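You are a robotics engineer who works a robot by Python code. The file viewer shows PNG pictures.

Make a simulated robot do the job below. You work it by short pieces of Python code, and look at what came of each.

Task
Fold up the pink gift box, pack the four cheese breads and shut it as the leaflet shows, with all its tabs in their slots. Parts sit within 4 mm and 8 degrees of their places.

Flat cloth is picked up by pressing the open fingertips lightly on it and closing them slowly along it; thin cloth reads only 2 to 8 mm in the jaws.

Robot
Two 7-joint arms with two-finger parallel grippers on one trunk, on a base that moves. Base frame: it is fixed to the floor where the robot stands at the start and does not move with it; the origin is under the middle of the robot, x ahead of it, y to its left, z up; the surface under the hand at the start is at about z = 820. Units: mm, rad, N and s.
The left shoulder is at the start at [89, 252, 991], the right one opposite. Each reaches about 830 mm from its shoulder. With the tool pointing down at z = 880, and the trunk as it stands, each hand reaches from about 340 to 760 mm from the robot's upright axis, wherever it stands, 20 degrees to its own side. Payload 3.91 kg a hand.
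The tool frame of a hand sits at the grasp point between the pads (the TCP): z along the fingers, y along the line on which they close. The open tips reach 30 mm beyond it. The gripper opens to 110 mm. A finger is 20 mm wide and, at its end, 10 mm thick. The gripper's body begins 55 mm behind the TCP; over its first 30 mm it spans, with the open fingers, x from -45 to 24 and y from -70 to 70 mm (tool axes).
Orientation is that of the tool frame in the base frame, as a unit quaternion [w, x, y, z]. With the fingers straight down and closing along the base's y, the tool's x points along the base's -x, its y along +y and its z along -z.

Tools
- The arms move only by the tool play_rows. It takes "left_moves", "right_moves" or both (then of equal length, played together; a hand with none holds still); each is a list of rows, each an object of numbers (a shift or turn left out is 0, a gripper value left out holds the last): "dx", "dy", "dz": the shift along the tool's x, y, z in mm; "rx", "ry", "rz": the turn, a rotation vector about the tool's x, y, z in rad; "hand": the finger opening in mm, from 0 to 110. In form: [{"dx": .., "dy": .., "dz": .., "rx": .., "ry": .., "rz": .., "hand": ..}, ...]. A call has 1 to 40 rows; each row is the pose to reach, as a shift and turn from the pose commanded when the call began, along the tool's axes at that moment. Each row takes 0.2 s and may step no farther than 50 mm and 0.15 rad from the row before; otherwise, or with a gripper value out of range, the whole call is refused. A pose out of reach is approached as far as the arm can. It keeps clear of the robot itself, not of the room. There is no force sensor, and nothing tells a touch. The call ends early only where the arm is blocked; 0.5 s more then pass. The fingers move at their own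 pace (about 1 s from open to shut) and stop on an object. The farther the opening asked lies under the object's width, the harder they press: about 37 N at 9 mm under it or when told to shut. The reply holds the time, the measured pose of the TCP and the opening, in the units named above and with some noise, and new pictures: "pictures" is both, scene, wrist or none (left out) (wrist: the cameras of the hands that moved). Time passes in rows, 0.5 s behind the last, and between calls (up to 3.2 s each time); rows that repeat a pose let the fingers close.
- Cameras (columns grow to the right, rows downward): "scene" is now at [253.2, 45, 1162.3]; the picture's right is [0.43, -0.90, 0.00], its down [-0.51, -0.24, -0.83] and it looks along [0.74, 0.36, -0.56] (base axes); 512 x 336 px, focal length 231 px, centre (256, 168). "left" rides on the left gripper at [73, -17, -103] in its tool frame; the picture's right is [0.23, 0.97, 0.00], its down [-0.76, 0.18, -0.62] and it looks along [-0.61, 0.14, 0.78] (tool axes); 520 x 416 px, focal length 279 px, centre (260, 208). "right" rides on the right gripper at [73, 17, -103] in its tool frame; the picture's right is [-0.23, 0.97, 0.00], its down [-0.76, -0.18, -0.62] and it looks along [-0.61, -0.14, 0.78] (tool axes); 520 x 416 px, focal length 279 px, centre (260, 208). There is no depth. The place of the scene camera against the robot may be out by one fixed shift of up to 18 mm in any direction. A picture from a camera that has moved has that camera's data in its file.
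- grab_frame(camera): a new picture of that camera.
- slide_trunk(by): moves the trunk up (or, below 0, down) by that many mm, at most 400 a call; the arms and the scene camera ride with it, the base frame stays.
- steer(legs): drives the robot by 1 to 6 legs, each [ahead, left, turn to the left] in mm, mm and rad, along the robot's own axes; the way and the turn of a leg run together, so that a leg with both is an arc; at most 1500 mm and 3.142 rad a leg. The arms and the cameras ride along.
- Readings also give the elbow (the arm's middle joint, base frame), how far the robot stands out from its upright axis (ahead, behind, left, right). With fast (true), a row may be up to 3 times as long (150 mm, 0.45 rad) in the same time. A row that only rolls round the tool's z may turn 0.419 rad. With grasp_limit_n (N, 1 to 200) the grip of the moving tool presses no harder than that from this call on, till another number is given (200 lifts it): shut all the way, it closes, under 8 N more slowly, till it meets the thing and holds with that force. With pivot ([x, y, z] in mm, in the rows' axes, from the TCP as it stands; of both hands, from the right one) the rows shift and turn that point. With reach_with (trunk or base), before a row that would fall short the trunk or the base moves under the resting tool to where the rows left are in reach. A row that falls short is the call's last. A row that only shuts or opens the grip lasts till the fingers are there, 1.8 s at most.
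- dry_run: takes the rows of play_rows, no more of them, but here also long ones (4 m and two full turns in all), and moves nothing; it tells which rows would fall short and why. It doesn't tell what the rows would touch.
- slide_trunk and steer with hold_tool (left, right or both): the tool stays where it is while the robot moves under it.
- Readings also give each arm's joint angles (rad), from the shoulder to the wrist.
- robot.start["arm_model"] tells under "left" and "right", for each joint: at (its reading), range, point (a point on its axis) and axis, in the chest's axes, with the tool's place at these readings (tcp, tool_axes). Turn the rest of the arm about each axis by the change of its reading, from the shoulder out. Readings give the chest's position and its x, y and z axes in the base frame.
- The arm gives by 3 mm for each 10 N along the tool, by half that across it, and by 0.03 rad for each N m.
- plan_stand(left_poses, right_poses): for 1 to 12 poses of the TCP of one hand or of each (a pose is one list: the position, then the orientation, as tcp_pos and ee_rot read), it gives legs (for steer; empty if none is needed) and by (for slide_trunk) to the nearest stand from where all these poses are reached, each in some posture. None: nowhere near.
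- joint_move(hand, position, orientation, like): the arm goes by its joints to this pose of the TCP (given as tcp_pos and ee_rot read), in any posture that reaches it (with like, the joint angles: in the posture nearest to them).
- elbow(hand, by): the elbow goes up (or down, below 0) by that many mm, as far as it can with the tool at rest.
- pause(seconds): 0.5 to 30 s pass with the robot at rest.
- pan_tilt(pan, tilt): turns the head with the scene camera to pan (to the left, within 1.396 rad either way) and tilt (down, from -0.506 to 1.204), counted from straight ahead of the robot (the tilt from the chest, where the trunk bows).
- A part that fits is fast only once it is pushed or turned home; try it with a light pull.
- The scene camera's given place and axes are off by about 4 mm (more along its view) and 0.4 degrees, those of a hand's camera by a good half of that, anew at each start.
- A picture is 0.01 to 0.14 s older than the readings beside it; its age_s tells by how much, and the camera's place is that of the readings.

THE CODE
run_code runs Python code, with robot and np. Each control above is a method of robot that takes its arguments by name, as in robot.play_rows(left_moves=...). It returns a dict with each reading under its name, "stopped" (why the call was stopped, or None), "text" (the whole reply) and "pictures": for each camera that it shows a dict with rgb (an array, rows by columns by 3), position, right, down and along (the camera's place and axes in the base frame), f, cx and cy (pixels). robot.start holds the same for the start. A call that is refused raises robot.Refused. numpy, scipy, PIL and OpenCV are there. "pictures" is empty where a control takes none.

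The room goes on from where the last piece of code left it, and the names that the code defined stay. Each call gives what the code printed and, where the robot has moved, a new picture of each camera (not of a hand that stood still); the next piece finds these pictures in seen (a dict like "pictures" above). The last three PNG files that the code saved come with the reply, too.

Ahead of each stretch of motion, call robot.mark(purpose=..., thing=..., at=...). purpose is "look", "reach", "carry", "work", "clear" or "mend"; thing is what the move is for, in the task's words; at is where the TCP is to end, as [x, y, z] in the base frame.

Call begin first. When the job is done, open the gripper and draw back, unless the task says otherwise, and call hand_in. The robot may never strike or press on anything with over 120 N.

Request:
begin()

```text
The code runs in /workdir/runs/start0.
t: 0.0
left_tcp_pos: [439.2, 426.9, 1061.7]
left_ee_rot: [-0.001, -0.001, 1.0, 0.0]
left_opening: 110.1
left_joint angles: [0.394, 2.128, 0.604, 1.693, 2.159, -1.782, 0.424]
left_elbow: [157.9, 524.1, 1170.8]
right_tcp_pos: [549.9, -30.9, 1054.6]
right_ee_rot: [0.0, -0.001, 1.0, 0.0]
right_opening: 109.8
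right_joint angles: [2.536, 0.131, -1.269, 1.154, -1.388, 2.011, -2.026]
right_elbow: [404.8, -267.1, 1106.2]
trunk travel left (down, up): [-250.0, 264.0]
robot x, y, heading: [0.8, 1.4, 0.002]
stands out: [599.0, 321.0, 603.0, 343.0]
chest position: [72.7, 0.9, 1002.9]
chest axes: [[0.8068, 0.0, -0.5908], [0.0, 1.0, 0.0], [0.5908, 0.0, 0.8068]]
head pan, tilt: [0.447, 0.6]
at 0 s; pictures: scene, right, left
```

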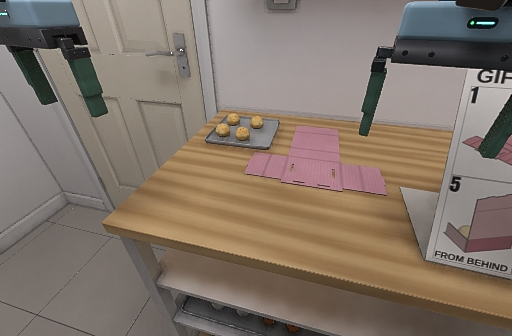

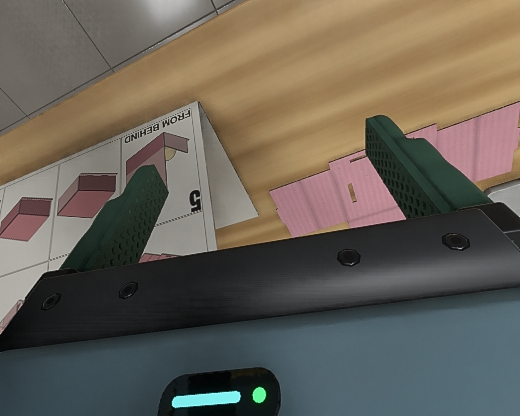

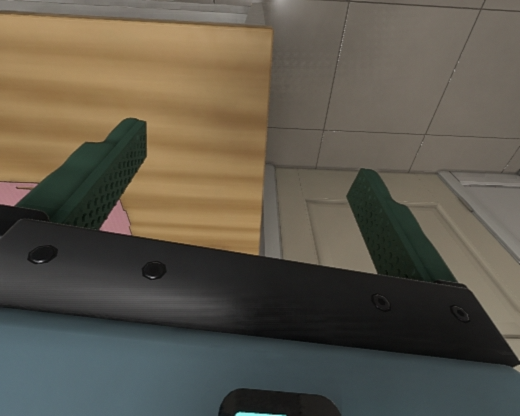

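```python
from PIL import Image
import json
print(robot.start.keys())
print(robot.start['arm_model'])
for k,p in robot.start['pictures'].items():
    print(k,{a:(np.round(b,3).tolist() if a!='rgb' else b.shape) for a,b in p.items() if not isinstance(b,str)})
def up(p,name,box=None,s=3):
    im=Image.fromarray(np.asarray(p['rgb'] if isinstance(p,dict) else p).astype('uint8'))
    if box: im=im.crop(box)
    im=im.resize((int(im.width*s),int(im.height*s)),Image.LANCZOS); im.save(name); return im
up(robot.start['pictures']['scene'],'s0.png',(180,90,420,230),6)
```

```text
dict_keys(['stopped', 'text', 't', 'left_tcp_pos', 'left_ee_rot', 'left_opening', 'left_joint angles', 'left_elbow', 'right_tcp_pos', 'right_ee_rot', 'right_opening', 'right_joint angles', 'right_elbow', 'trunk travel left (down, up)', 'robot x, y, heading', 'stands out', 'chest position', 'chest axes', 'head pan, tilt', 'pictures', 'arm_model'])
{'left': {'at': [0.39375, 2.12738, 0.60441, 1.69245, 2.15915, -1.7825, 0.42359], 'range': [[-1.15192, 2.96706], [-0.40143, 2.56563], [-2.56563, 2.56563], [0.03491, 2.51327], [-2.86234, 2.86234], [-2.00713, 2.00713], [-3.00197, 3.00197]], 'point': [[20.0, 182.0, 0.0], [20.0, 252.0, 0.0], [-0.2, 336.8, 48.7], [-30.2, 525.6, 185.2], [24.4, 510.3, 270.9], [148.7, 426.6, 416.4], [181.2, 426.6, 372.1]], 'axis': [[0.0, -1.0, 0.0], [0.9235, 0.0, 0.3836], [0.2026, -0.8491, -0.4878], [0.7928, 0.4347, -0.4272], [-0.5951, 0.401, -0.6964], [-0.3307, -0.9121, -0.2425], [-0.591, -0.0002, 0.8067]], 'slides': [False, False, False, False, False, False, False], 'tcp': [261.0, 426.6, 263.2], 'tool_axes': [[-0.8066, -0.0011, -0.591], [-0.001, 1.0, -0.0005], [0.591, 0.0002, -0.8067]]}, 'right': {'at': [2.53509, 0.13038, -1.26816, 1.15454, -1.38754, 2.00992, -2.0258], 'range': [[-1.15192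, 2.96706], [-0.40143, 2.56563], [-2.56563, 2.56563], [0.03491, 2.51327], [-2.86234, 2.86234], [-2.00713, 2.00713], [-3.00197, 3.00197]], 'point': [[20.0, -182.0, 0.0], [20.0, -252.0, 0.0], [76.4, -265.0, 81.3], [202.9, -266.9, 279.3], [227.3, -202.0, 355.2], [241.8, -32.2, 475.9], [274.3, -32.2, 431.6]], 'axis': [[0.0, -1.0, 0.0], [0.8217, 0.0, -0.57], [0.5651, -0.13, 0.8147], [-0.8064, -0.2955, 0.5122], [0.0693, 0.813, 0.5781], [-0.7244, 0.4394, -0.5312], [0.5913, 0.0, -0.8064]], 'slides': [False, False, False, False, False, False, False], 'tcp': [354.1, -32.2, 322.7], 'tool_axes': [[-0.8064, -0.0001, -0.5913], [-0.0001, 1.0, 0.0], [0.5913, 0.0, -0.8064]]}}
scene {'position': [253.2, 45.0, 1162.3], 'right': [0.432, -0.902, 0.0], 'down': [-0.509, -0.244, -0.826], 'along': [0.745, 0.356, -0.564], 'f': 230.6, 'cx': 256.0, 'cy': 168.0, 'age_s': 0.041, 'rgb': (336, 512, 3)}
right {'position': [475.7, -15.6, 1156.0], 'right': [0.228, 0.974, 0.0], 'down': [0.762, -0.178, 0.623], 'along': [0.607, -0.142, -0.782], 'f': 278.9, 'cx': 260.0, 'cy': 208.0, 'age_s': 0.034, 'rgb': (416, 520, 3)}
left {'position': [364.8, 409.9, 1164.2], 'right': [-0.229, 0.973, 0.001], 'down': [0.761, 0.178, 0.623], 'along': [0.607, 0.144, -0.782], 'f': 278.9, 'cx': 260.0, 'cy': 208.0, 'age_s': 0.043, 'rgb': (416, 520, 3)}
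at 0 s; pictures: s0.png
```

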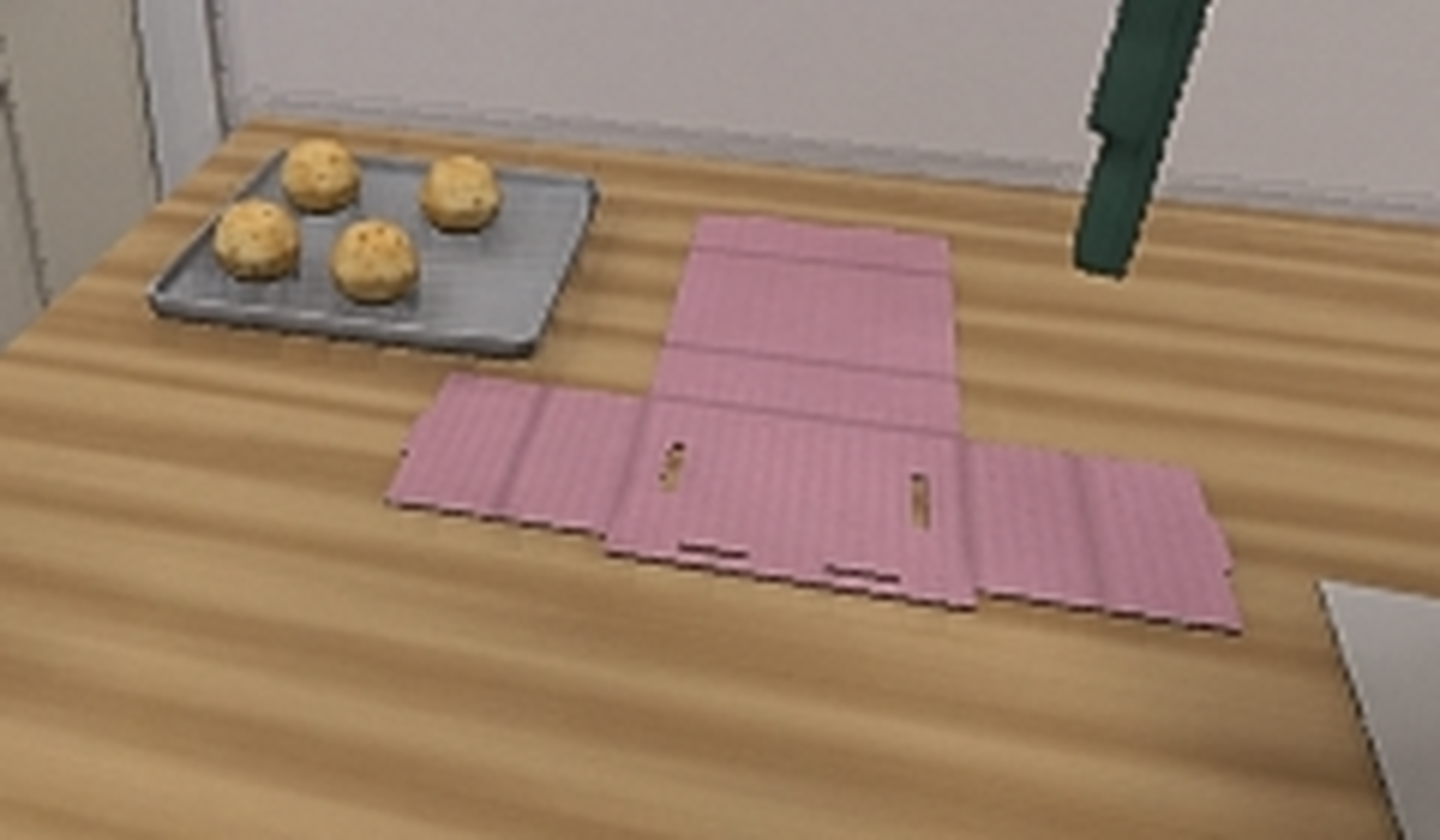

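```python
robot.mark(purpose="look",thing="leaflet",at=[550,-31,1055])
r=robot.pan_tilt(pan=-0.35,tilt=0.6)
print(r['text'])
p=r['pictures']['scene']
print({a:(np.round(b,3).tolist() if a!='rgb' else b.shape) for a,b in p.items() if not isinstance(b,str)})
up(p,'s1.png',None,3)
```

```text
t: 1.5
left_tcp_pos: [439.2, 426.9, 1061.6]
left_ee_rot: [-0.001, -0.001, 1.0, 0.0]
left_opening: 110.1
left_joint angles: [0.394, 2.128, 0.604, 1.693, 2.159, -1.782, 0.424]
left_elbow: [157.9, 524.1, 1170.8]
right_tcp_pos: [549.9, -30.9, 1054.6]
right_ee_rot: [0.0, -0.001, 1.0, 0.0]
right_opening: 109.8
right_joint angles: [2.536, 0.131, -1.269, 1.154, -1.388, 2.011, -2.026]
right_elbow: [404.8, -267.1, 1106.2]
trunk travel left (down, up): [-250.0, 264.0]
robot x, y, heading: [0.8, 1.4, 0.002]
stands out: [599.0, 321.0, 603.0, 343.0]
chest position: [72.7, 0.9, 1002.9]
chest axes: [[0.8068, 0.0, -0.5908], [0.0, 1.0, 0.0], [0.5908, 0.0, 0.8068]]
head pan, tilt: [-0.351, 0.6]
{'position': [257.1, -35.8, 1162.2], 'right': [-0.343, -0.939, 0.0], 'down': [-0.53, 0.194, -0.825], 'along': [0.775, -0.283, -0.565], 'f': 230.6, 'cx': 256.0, 'cy': 168.0, 'age_s': 0.041, 'rgb': (336, 512, 3)}
at 2 s; pictures: scene, s1.png
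```

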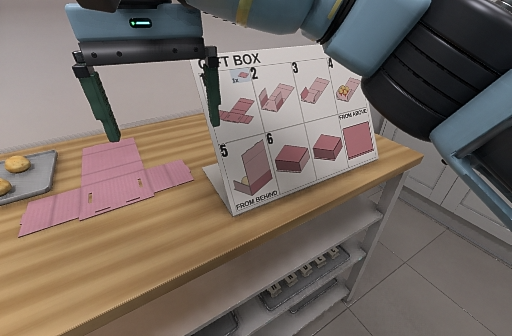

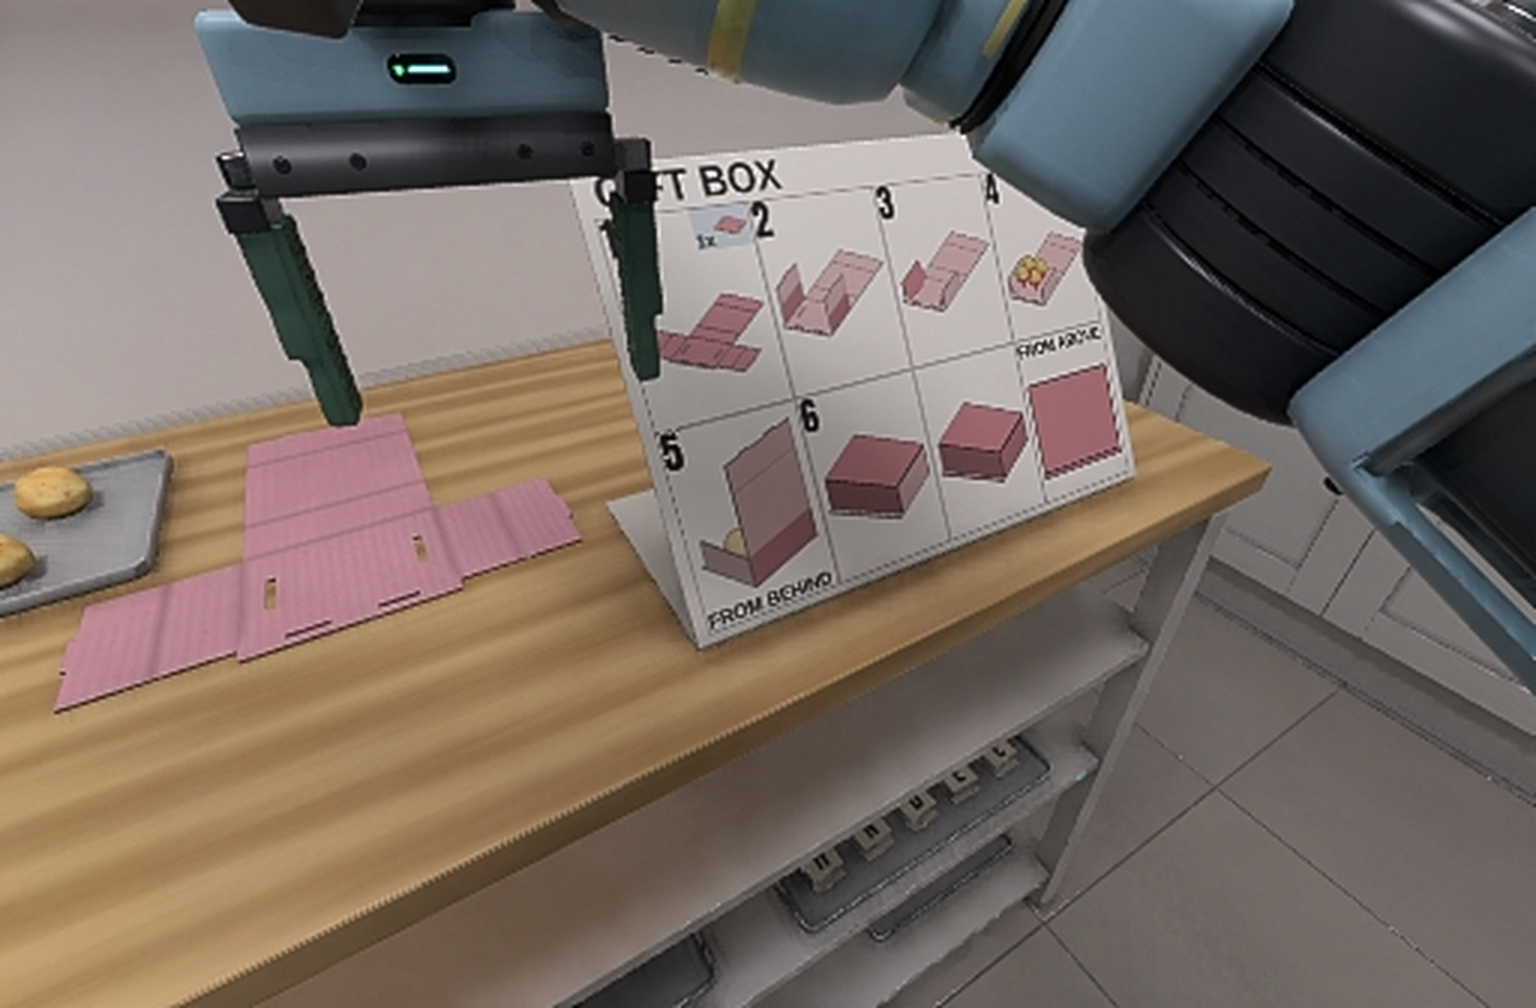

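```python
def avg(cam,n=6):
    fr=[robot.grab_frame(camera=cam) for _ in range(n)]
    ps=[f['pictures'][cam] for f in fr]
    p=dict(ps[-1]); p['rgb']=np.mean([np.asarray(q['rgb'],float) for q in ps],0)
    return p
pL=avg('scene',8)
up(pL,'a.png',(215,55,375,140),9)
up(pL,'b.png',(215,110,385,215),9)
pR0=avg('right',6)
up(pR0,'c.png',(0,90,230,300),6)
```

```text
at 2 s; pictures: a.png, b.png, c.png
```

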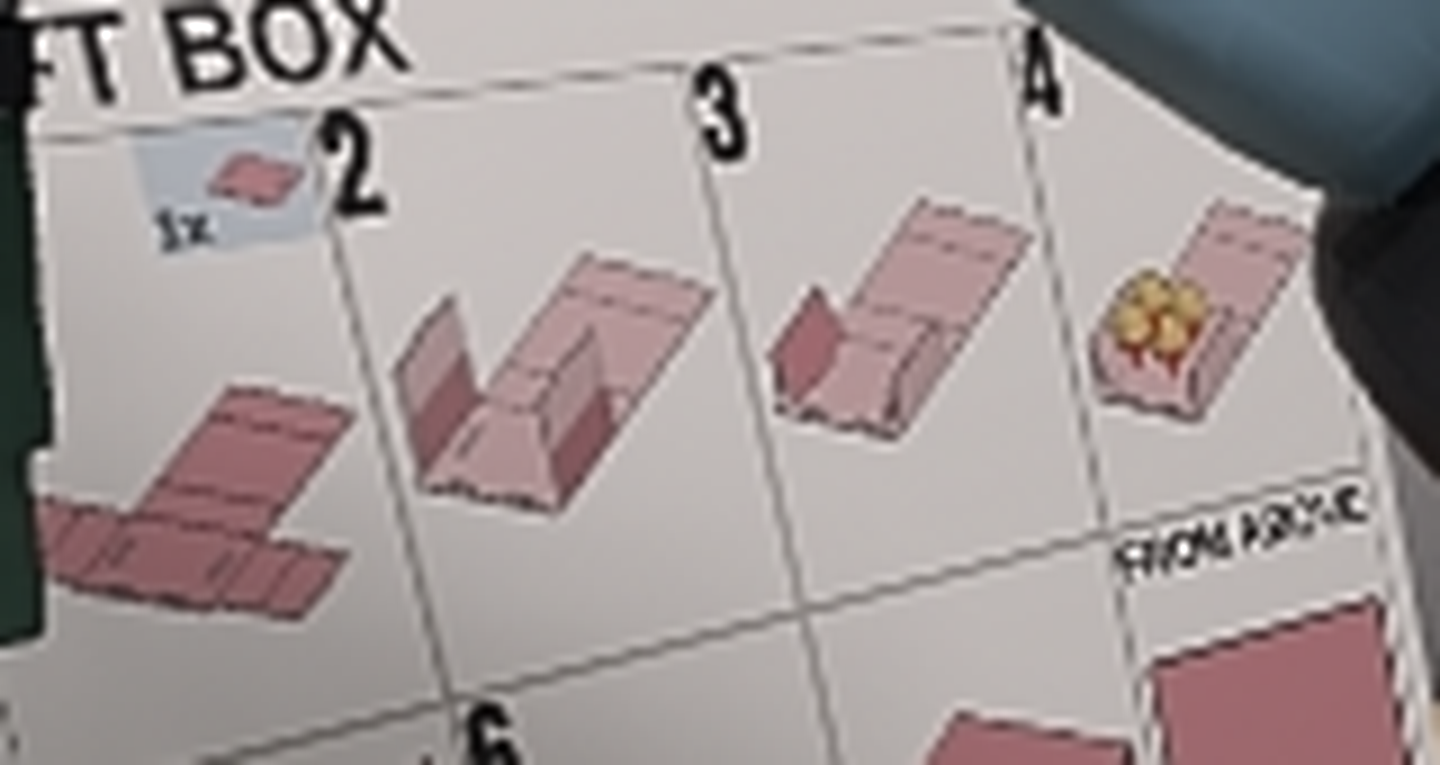

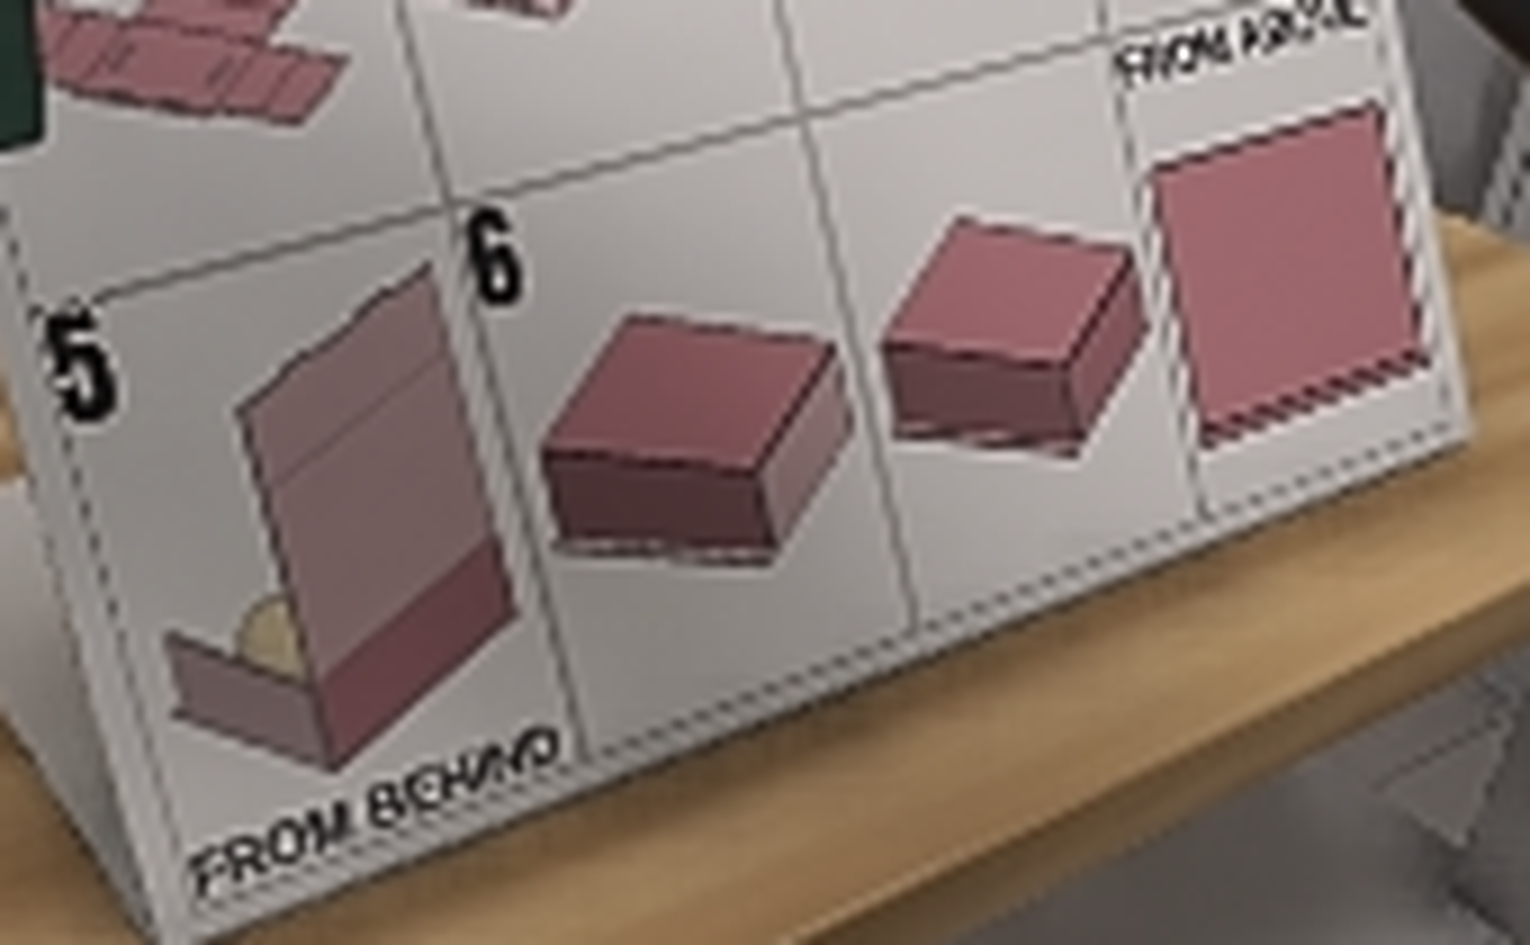

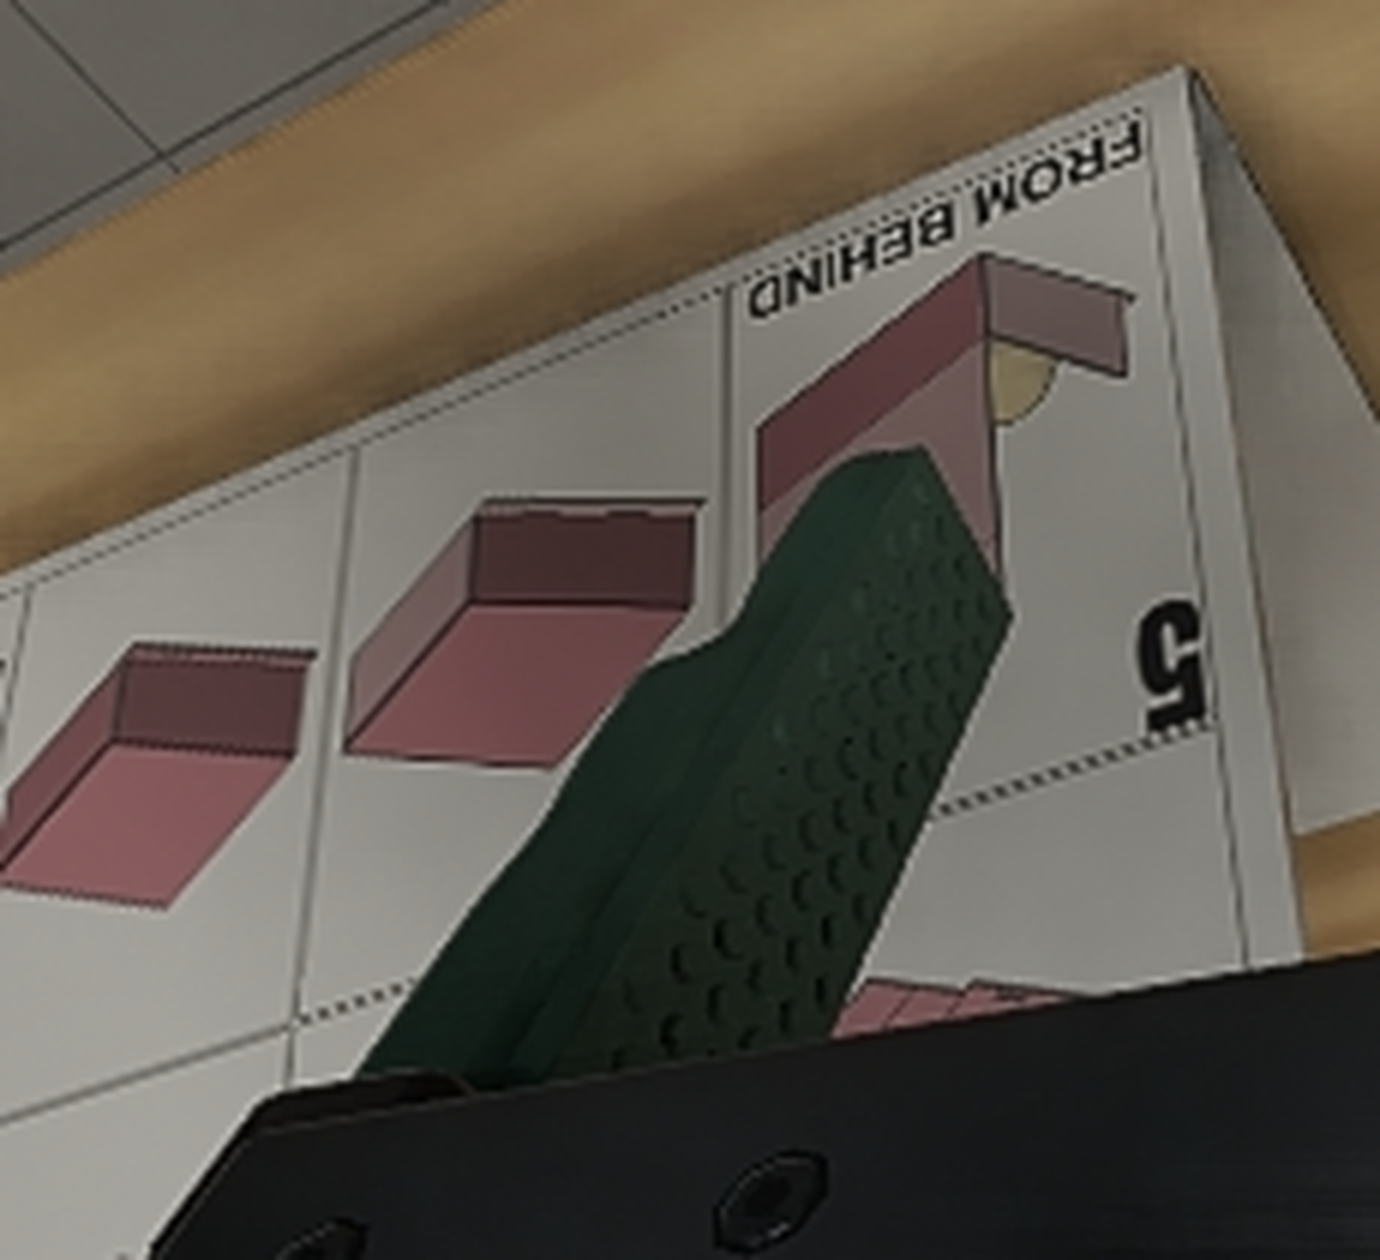

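```python
import cv2
from scipy.spatial.transform import Rotation as Rot
def ray(p,u,v):
    d=np.array(p['along'])+np.array(p['right'])*(u-p['cx'])/p['f']+np.array(p['down'])*(v-p['cy'])/p['f']
    return np.array(p['position'],float),d
def bp(p,u,v,z=820):
    o,d=ray(p,u,v); return o+d*(z-o[2])/d[2]
def proj(p,X):
    X=np.asarray(X,float)-np.array(p['position'])
    zc=X@np.array(p['along'])
    return np.stack([p['cx']+p['f']*(X@np.array(p['right']))/zc,p['cy']+p['f']*(X@np.array(p['down']))/zc],-1)
def ortho(p,x0,x1,y0,y1,z=820,s=2,grid=50,off=0.5):
    xs=np.arange(x1,x0,-1/s); ys=np.arange(y1,y0,-1/s)
    X,Y=np.meshgrid(xs,ys,indexing='ij')
    uv=proj(p,np.stack([X,Y,np.full_like(X,z)],-1)).astype('float32')-off
    im=cv2.remap(np.asarray(p['rgb']).astype('float32'),uv[...,0],uv[...,1],cv2.INTER_CUBIC)
    im=np.clip(im,0,255).astype('uint8').copy()
    if grid:
        for x in range(int(np.ceil(x0/grid)*grid),int(x1),grid):
            r=int((x1-x)*s); cv2.line(im,(0,r),(im.shape[1],r),(0,255,255),1); cv2.putText(im,str(x),(2,r-2),0,0.45,(0,0,255),1)
        for y in range(int(np.ceil(y0/grid)*grid),int(y1),grid):
            c=int((y1-y)*s); cv2.line(im,(c,0),(c,im.shape[0]),(0,255,255),1); cv2.putText(im,str(y),(c+2,12),0,0.45,(0,0,255),1)
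    return im
pS0=robot.start['pictures']['scene']
Image.fromarray(ortho(pS0,350,1150,-350,550,s=1.5)).save('a.png')
Image.fromarray(ortho(pL,350,1150,-450,450,s=1.5)).save('b.png')
Image.fromarray(ortho(pR0,350,1150,-450,450,s=1.5)).save('c.png')
```

```text
at 2 s; pictures: a.png, b.png, c.png
```

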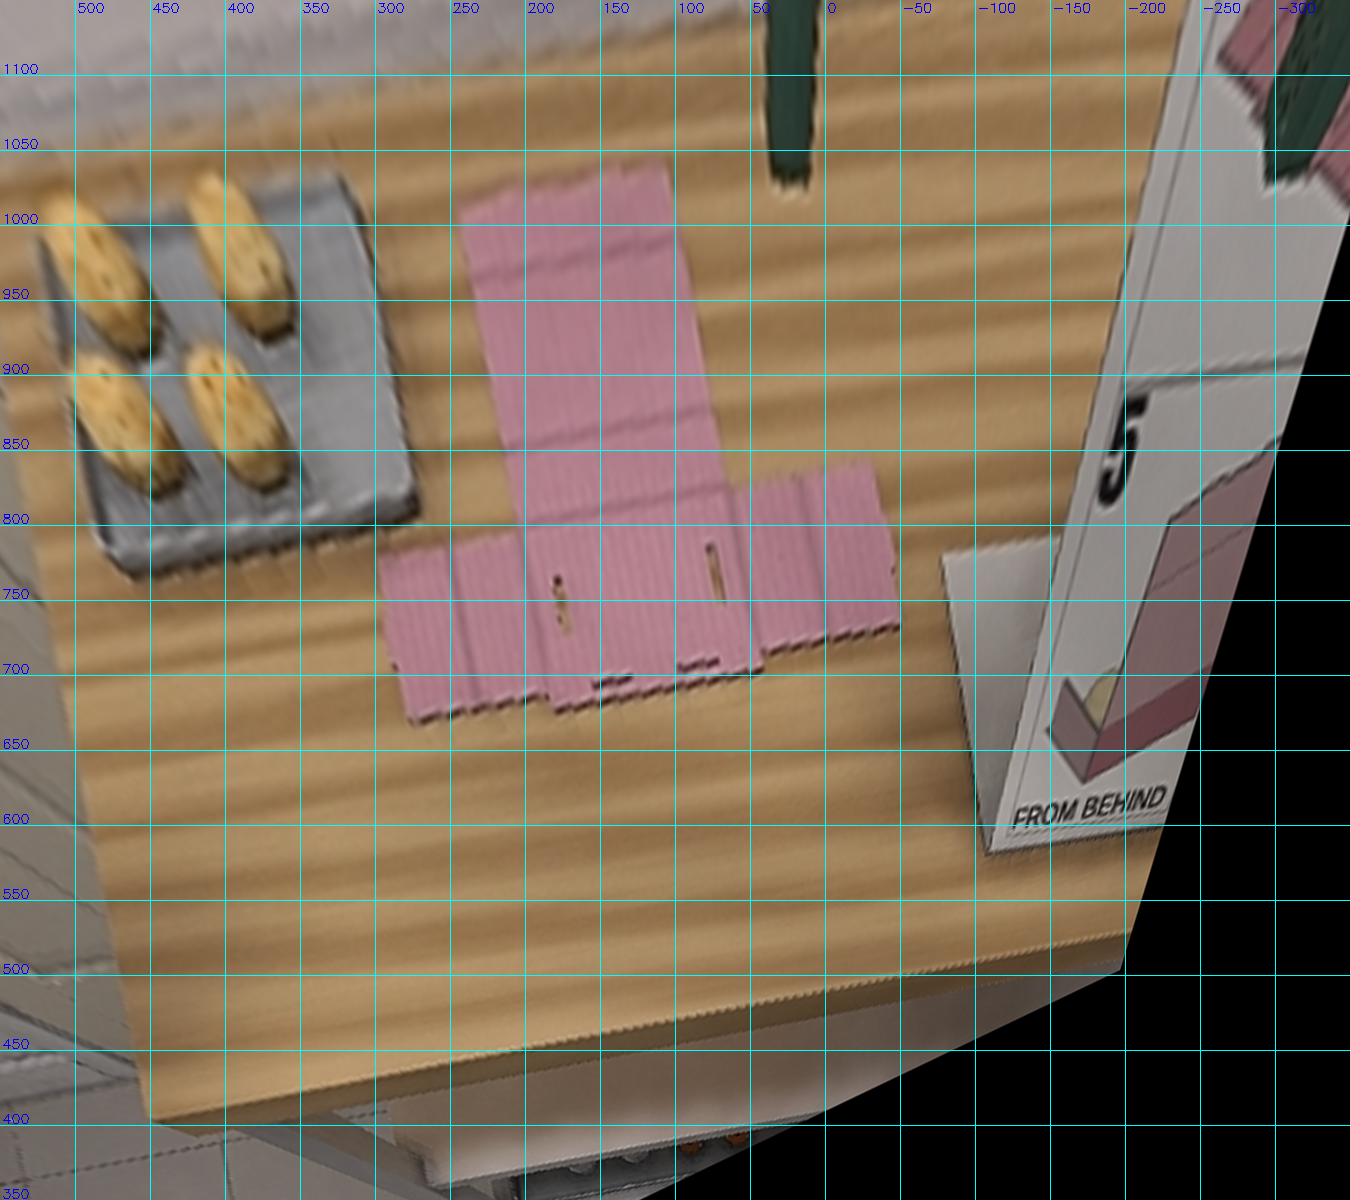

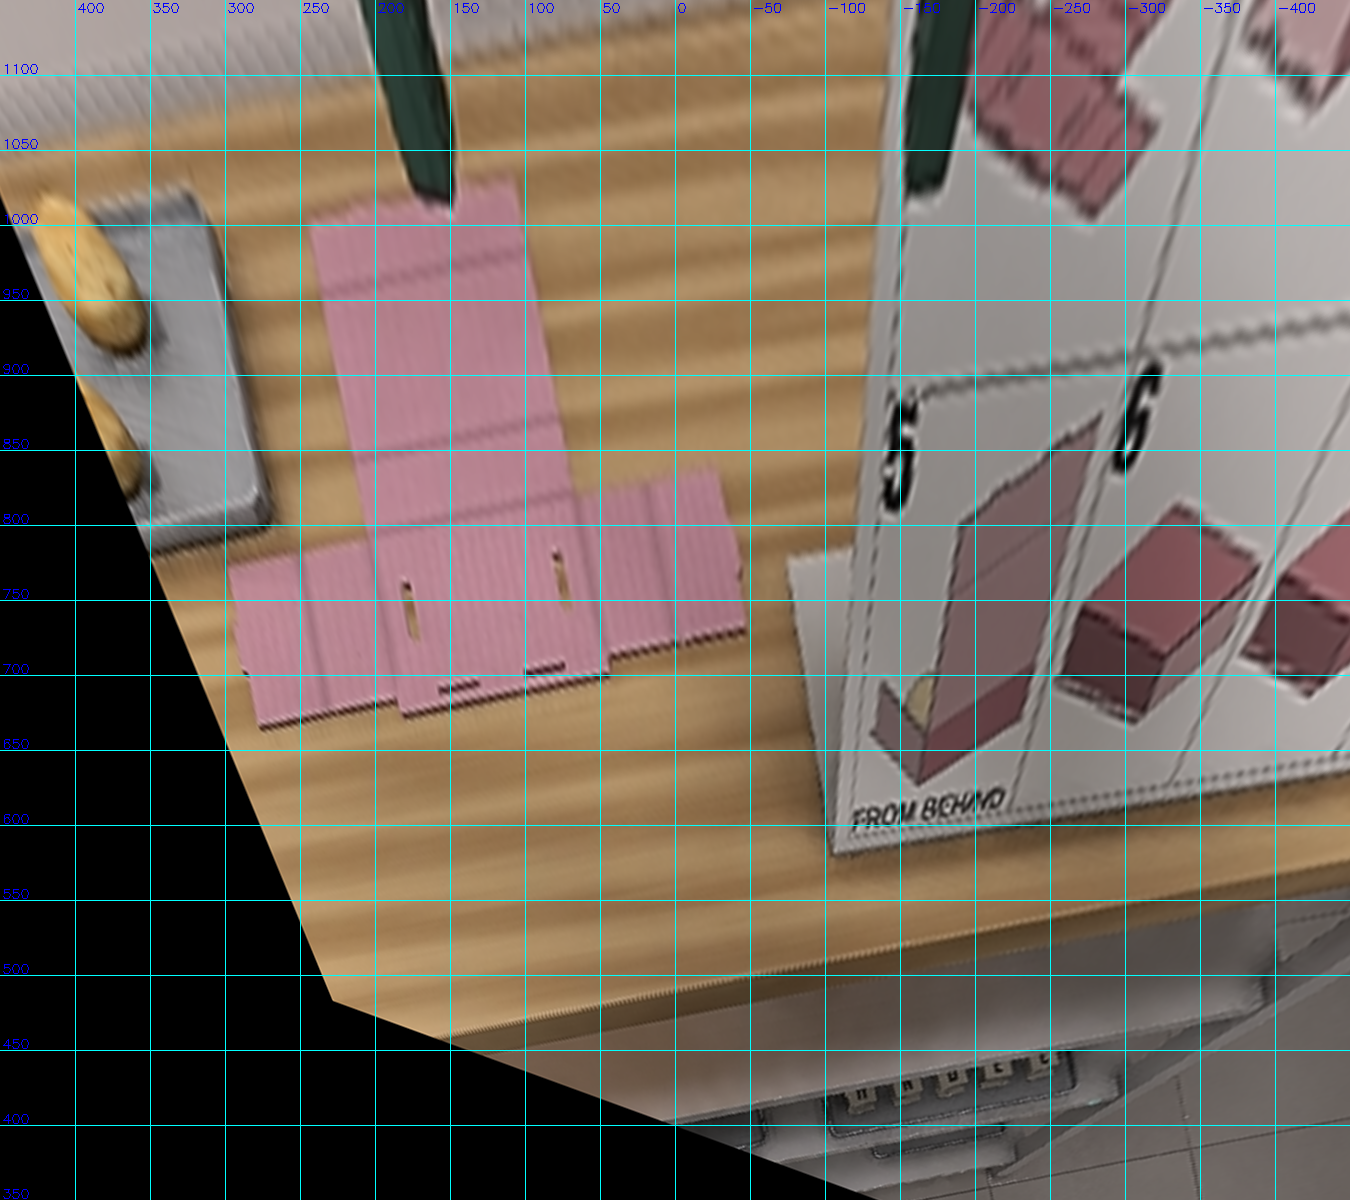

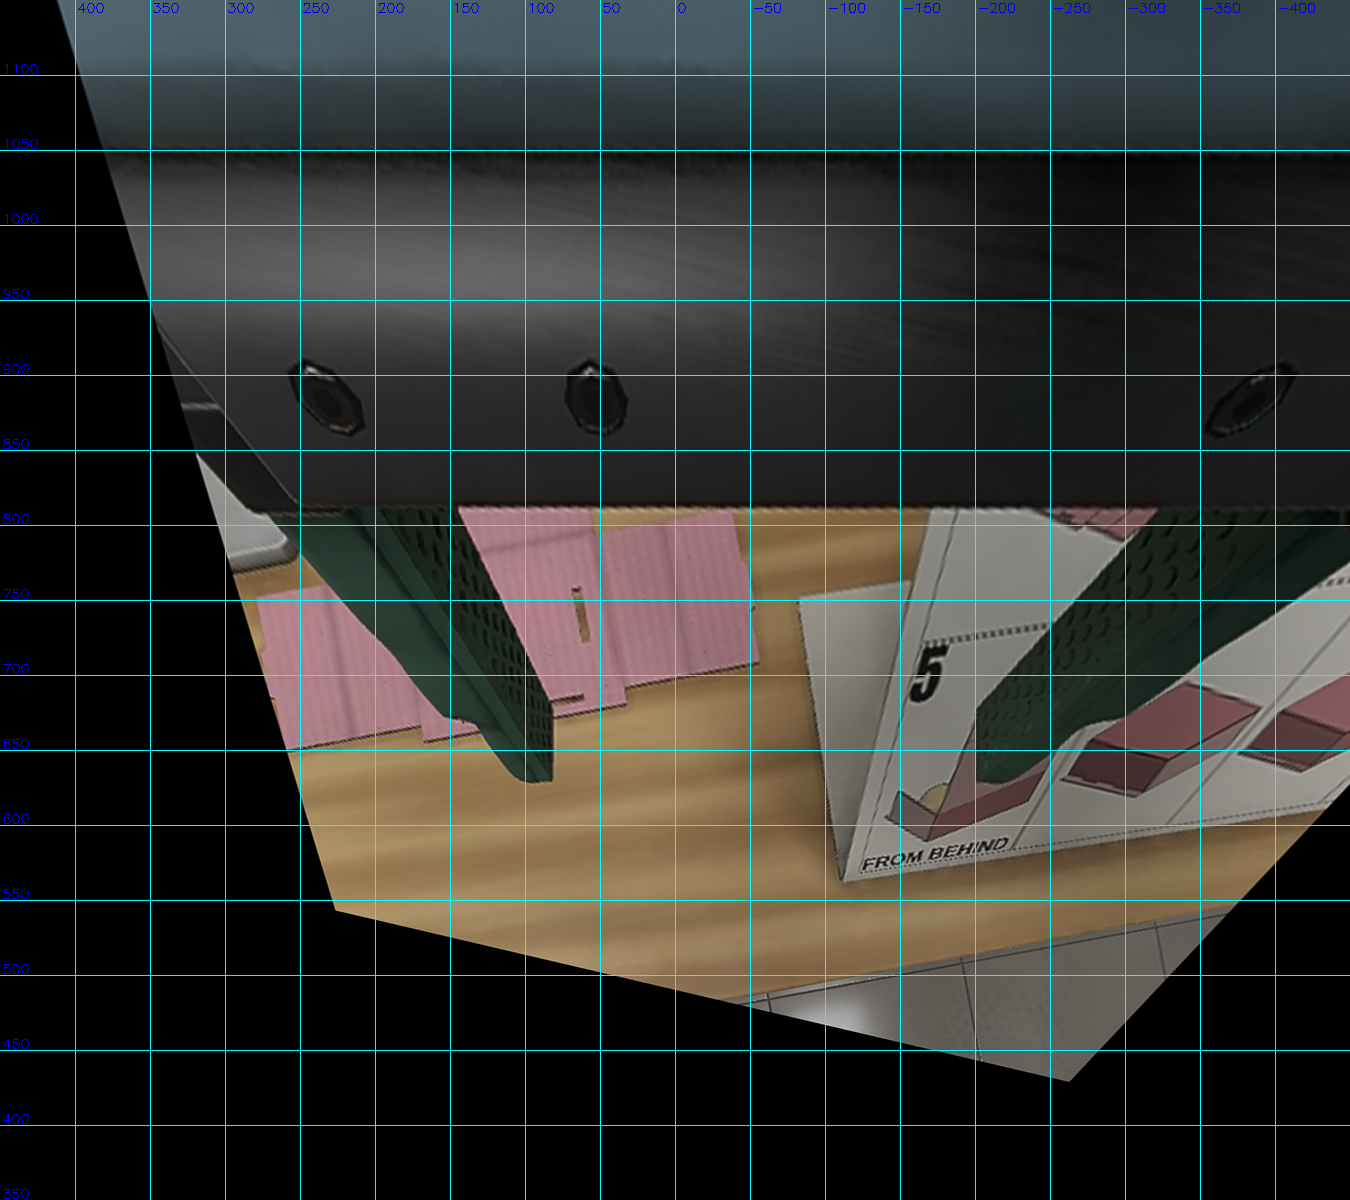

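```python
def tri(obs):
    A=np.zeros((3,3));b=np.zeros(3)
    for p,u,v in obs:
        o,d=ray(p,u,v); d=d/np.linalg.norm(d); M=np.eye(3)-np.outer(d,d); A+=M;b+=M@o
    X=np.linalg.solve(A,b)
    return X,[np.round(proj(p,X)-[u,v],1) for p,u,v in obs]
def zoom(p,box,s,name,step=10):
    im=np.asarray(p['rgb']).clip(0,255).astype('uint8')[box[1]:box[3],box[0]:box[2]]
    im=cv2.resize(im,None,fx=s,fy=s,interpolation=cv2.INTER_CUBIC)
    for u in range((box[0]//step+1)*step,box[2],step):
        c=int((u-box[0])*s); cv2.line(im,(c,0),(c,8),(0,255,255),1); cv2.putText(im,str(u),(c-12,20),0,0.4,(0,255,255),1)
    for v in range((box[1]//step+1)*step,box[3],step):
        c=int((v-box[1])*s); cv2.line(im,(0,c),(8,c),(0,255,255),1); cv2.putText(im,str(v),(10,c+4),0,0.4,(0,255,255),1)
    Image.fromarray(im).save(name)
print(tri([(pS0,466,68),(pL,190,60)]))
print(tri([(pS0,427,260),(pL,233.5,216),(pR0,198,101)]))
print(tri([(pS0,400,187),(pL,202.5,167),(pR0,258,215.5)]))
zoom(pR0,(255,90,520,250),6,'a.png')
pLf0=avg('left',5)
zoom(pLf0,(0,160,160,250),8,'b.png')
zoom(pL,(10,125,205,245),8,'c.png')
```

```text
(array([ 723.01328846,  -79.3697439 , 1089.59165795]), [array([-0.4,  0.9]), array([-0.2, -0.8])])
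(array([ 555.51019533, -100.72618256,  848.2001182 ]), [array([1.4, 0.7]), array([ 0.1, -0.3]), array([ 2. , -0.2])])
(array([721.25119214, -70.52502279, 857.56612706]), [array([3.4, 0.9]), array([-0.4,  0.4]), array([3.7, 0.3])])
at 2 s; pictures: a.png, b.png, c.png
```

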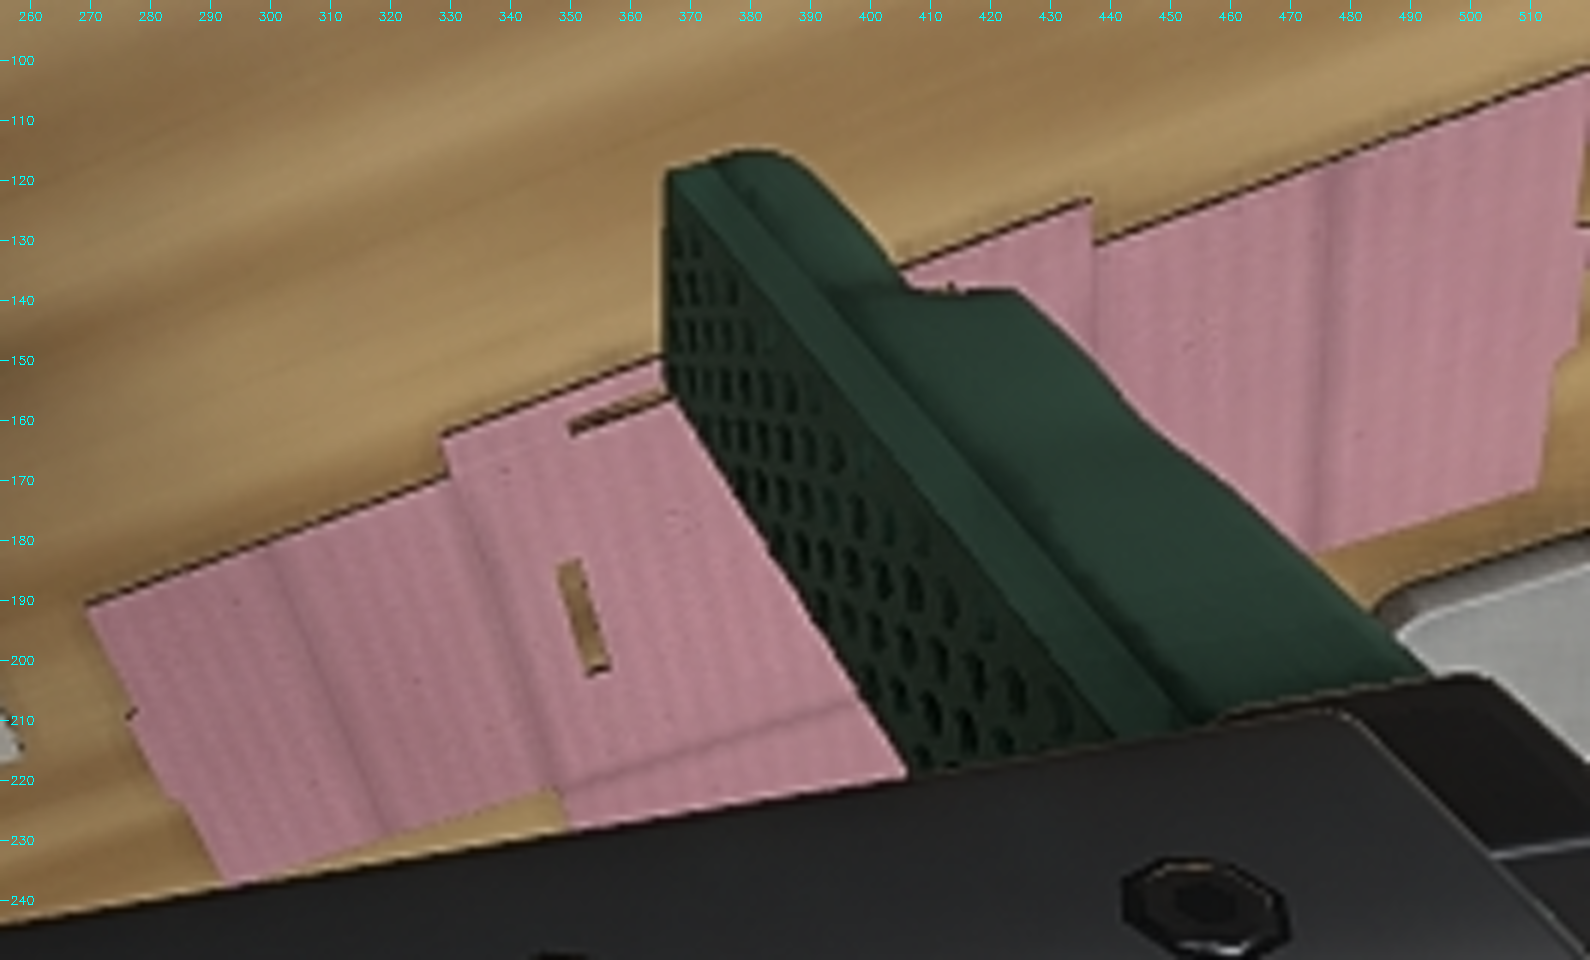

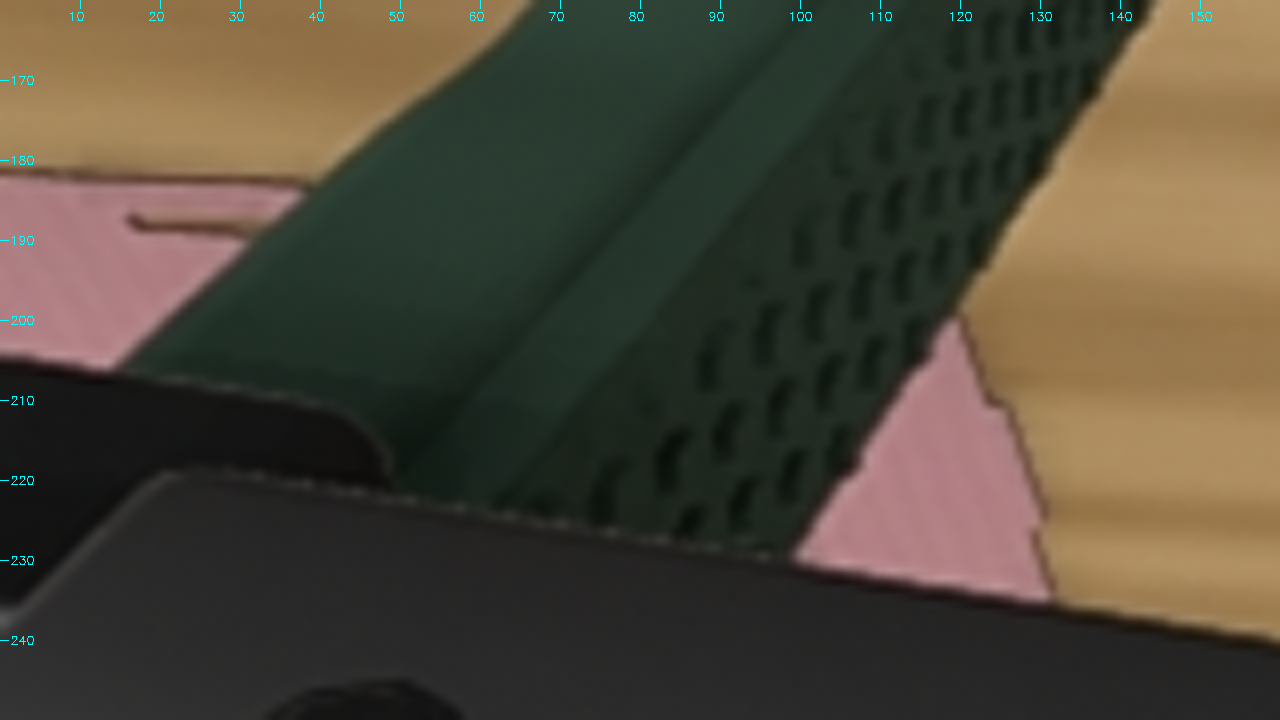

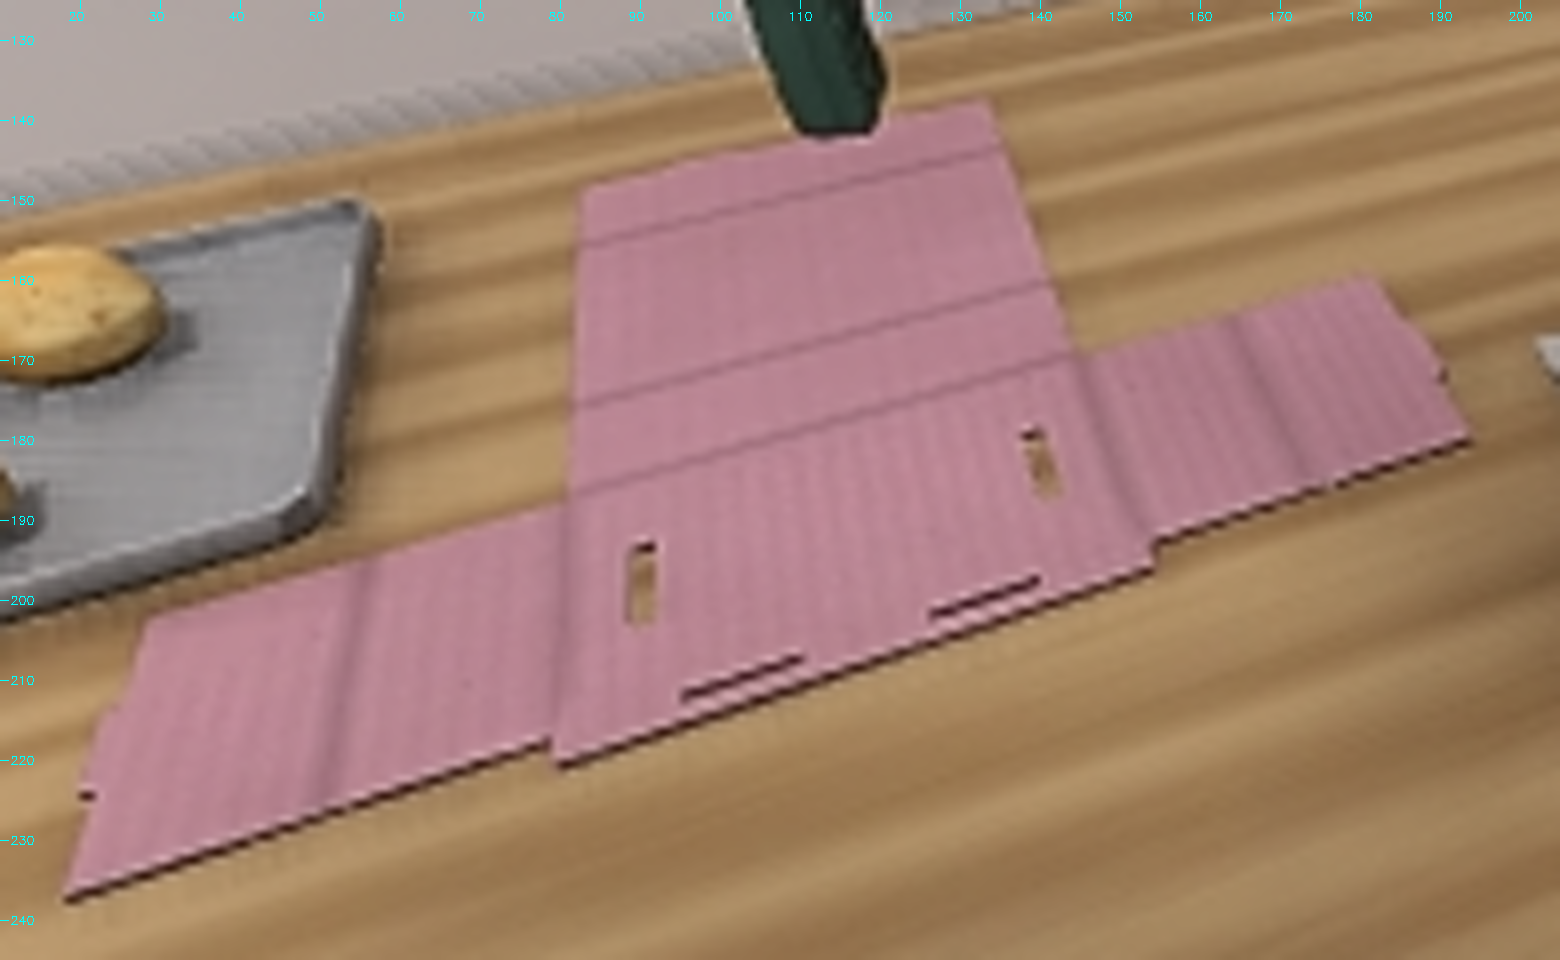

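```python
print(tri([(pLf0,131.2,225.5),(pR0,518,147.3)]))
print(tri([(pLf0,129.3,227),(pR0,514,150)]))
print(tri([(pLf0,123.5,210.3),(pR0,517.7,127.5)]))
for z in (820,825,830):
    print(z,[np.round(bp(pR0,u,v,z)[:2],1).tolist() for u,v in [(269.5,191),(328.5,163),(436.5,123.8),(293,238),(511,171.5),(347.5,221.5)]])
    print('  ',[np.round(bp(pL,u,v,z)[:2],1).tolist() for u,v in [(193.8,179.6),(154,196),(79.7,220.3),(181.5,159.3),(28.5,202.3),(143.8,169)]])
Image.fromarray(ortho(pLf0,300,900,0,600,s=1.5)).save('a.png')
```

```text
(array([712.98949701, 274.56763528, 822.92023554]), [array([-0. , -0.4]), array([0.2, 0.4])])
(array([716.77194083, 271.29063831, 822.68668868]), [array([ 0. , -0.6]), array([0.4, 0.7])])
(array([682.50276114, 264.56153296, 823.34848026]), [array([-0. , -0.1]), array([0.1, 0.1])])
820 [[708.4, -55.6], [681.2, 32.5], [656.1, 167.4], [811.9, -37.0], [752.7, 279.4], [795.2, 53.8]]
   [[732.0, -47.1], [701.1, 44.4], [674.6, 182.2], [838.4, -27.5], [772.3, 298.9], [823.2, 69.4]]
825 [[705.0, -55.0], [678.1, 31.8], [653.4, 164.7], [806.9, -36.7], [748.6, 275.0], [790.5, 52.8]]
   [[725.1, -47.0], [694.6, 43.2], [668.5, 179.0], [829.9, -27.6], [764.8, 294.0], [814.9, 67.9]]
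830 [[701.5, -54.4], [675.1, 31.1], [650.7, 162.0], [801.9, -36.4], [744.5, 270.6], [785.7, 51.7]]
   [[718.1, -46.8], [688.2, 42.0], [662.4, 175.8], [821.4, -27.7], [757.3, 289.1], [806.7, 66.3]]
at 2 s; pictures: a.png
```

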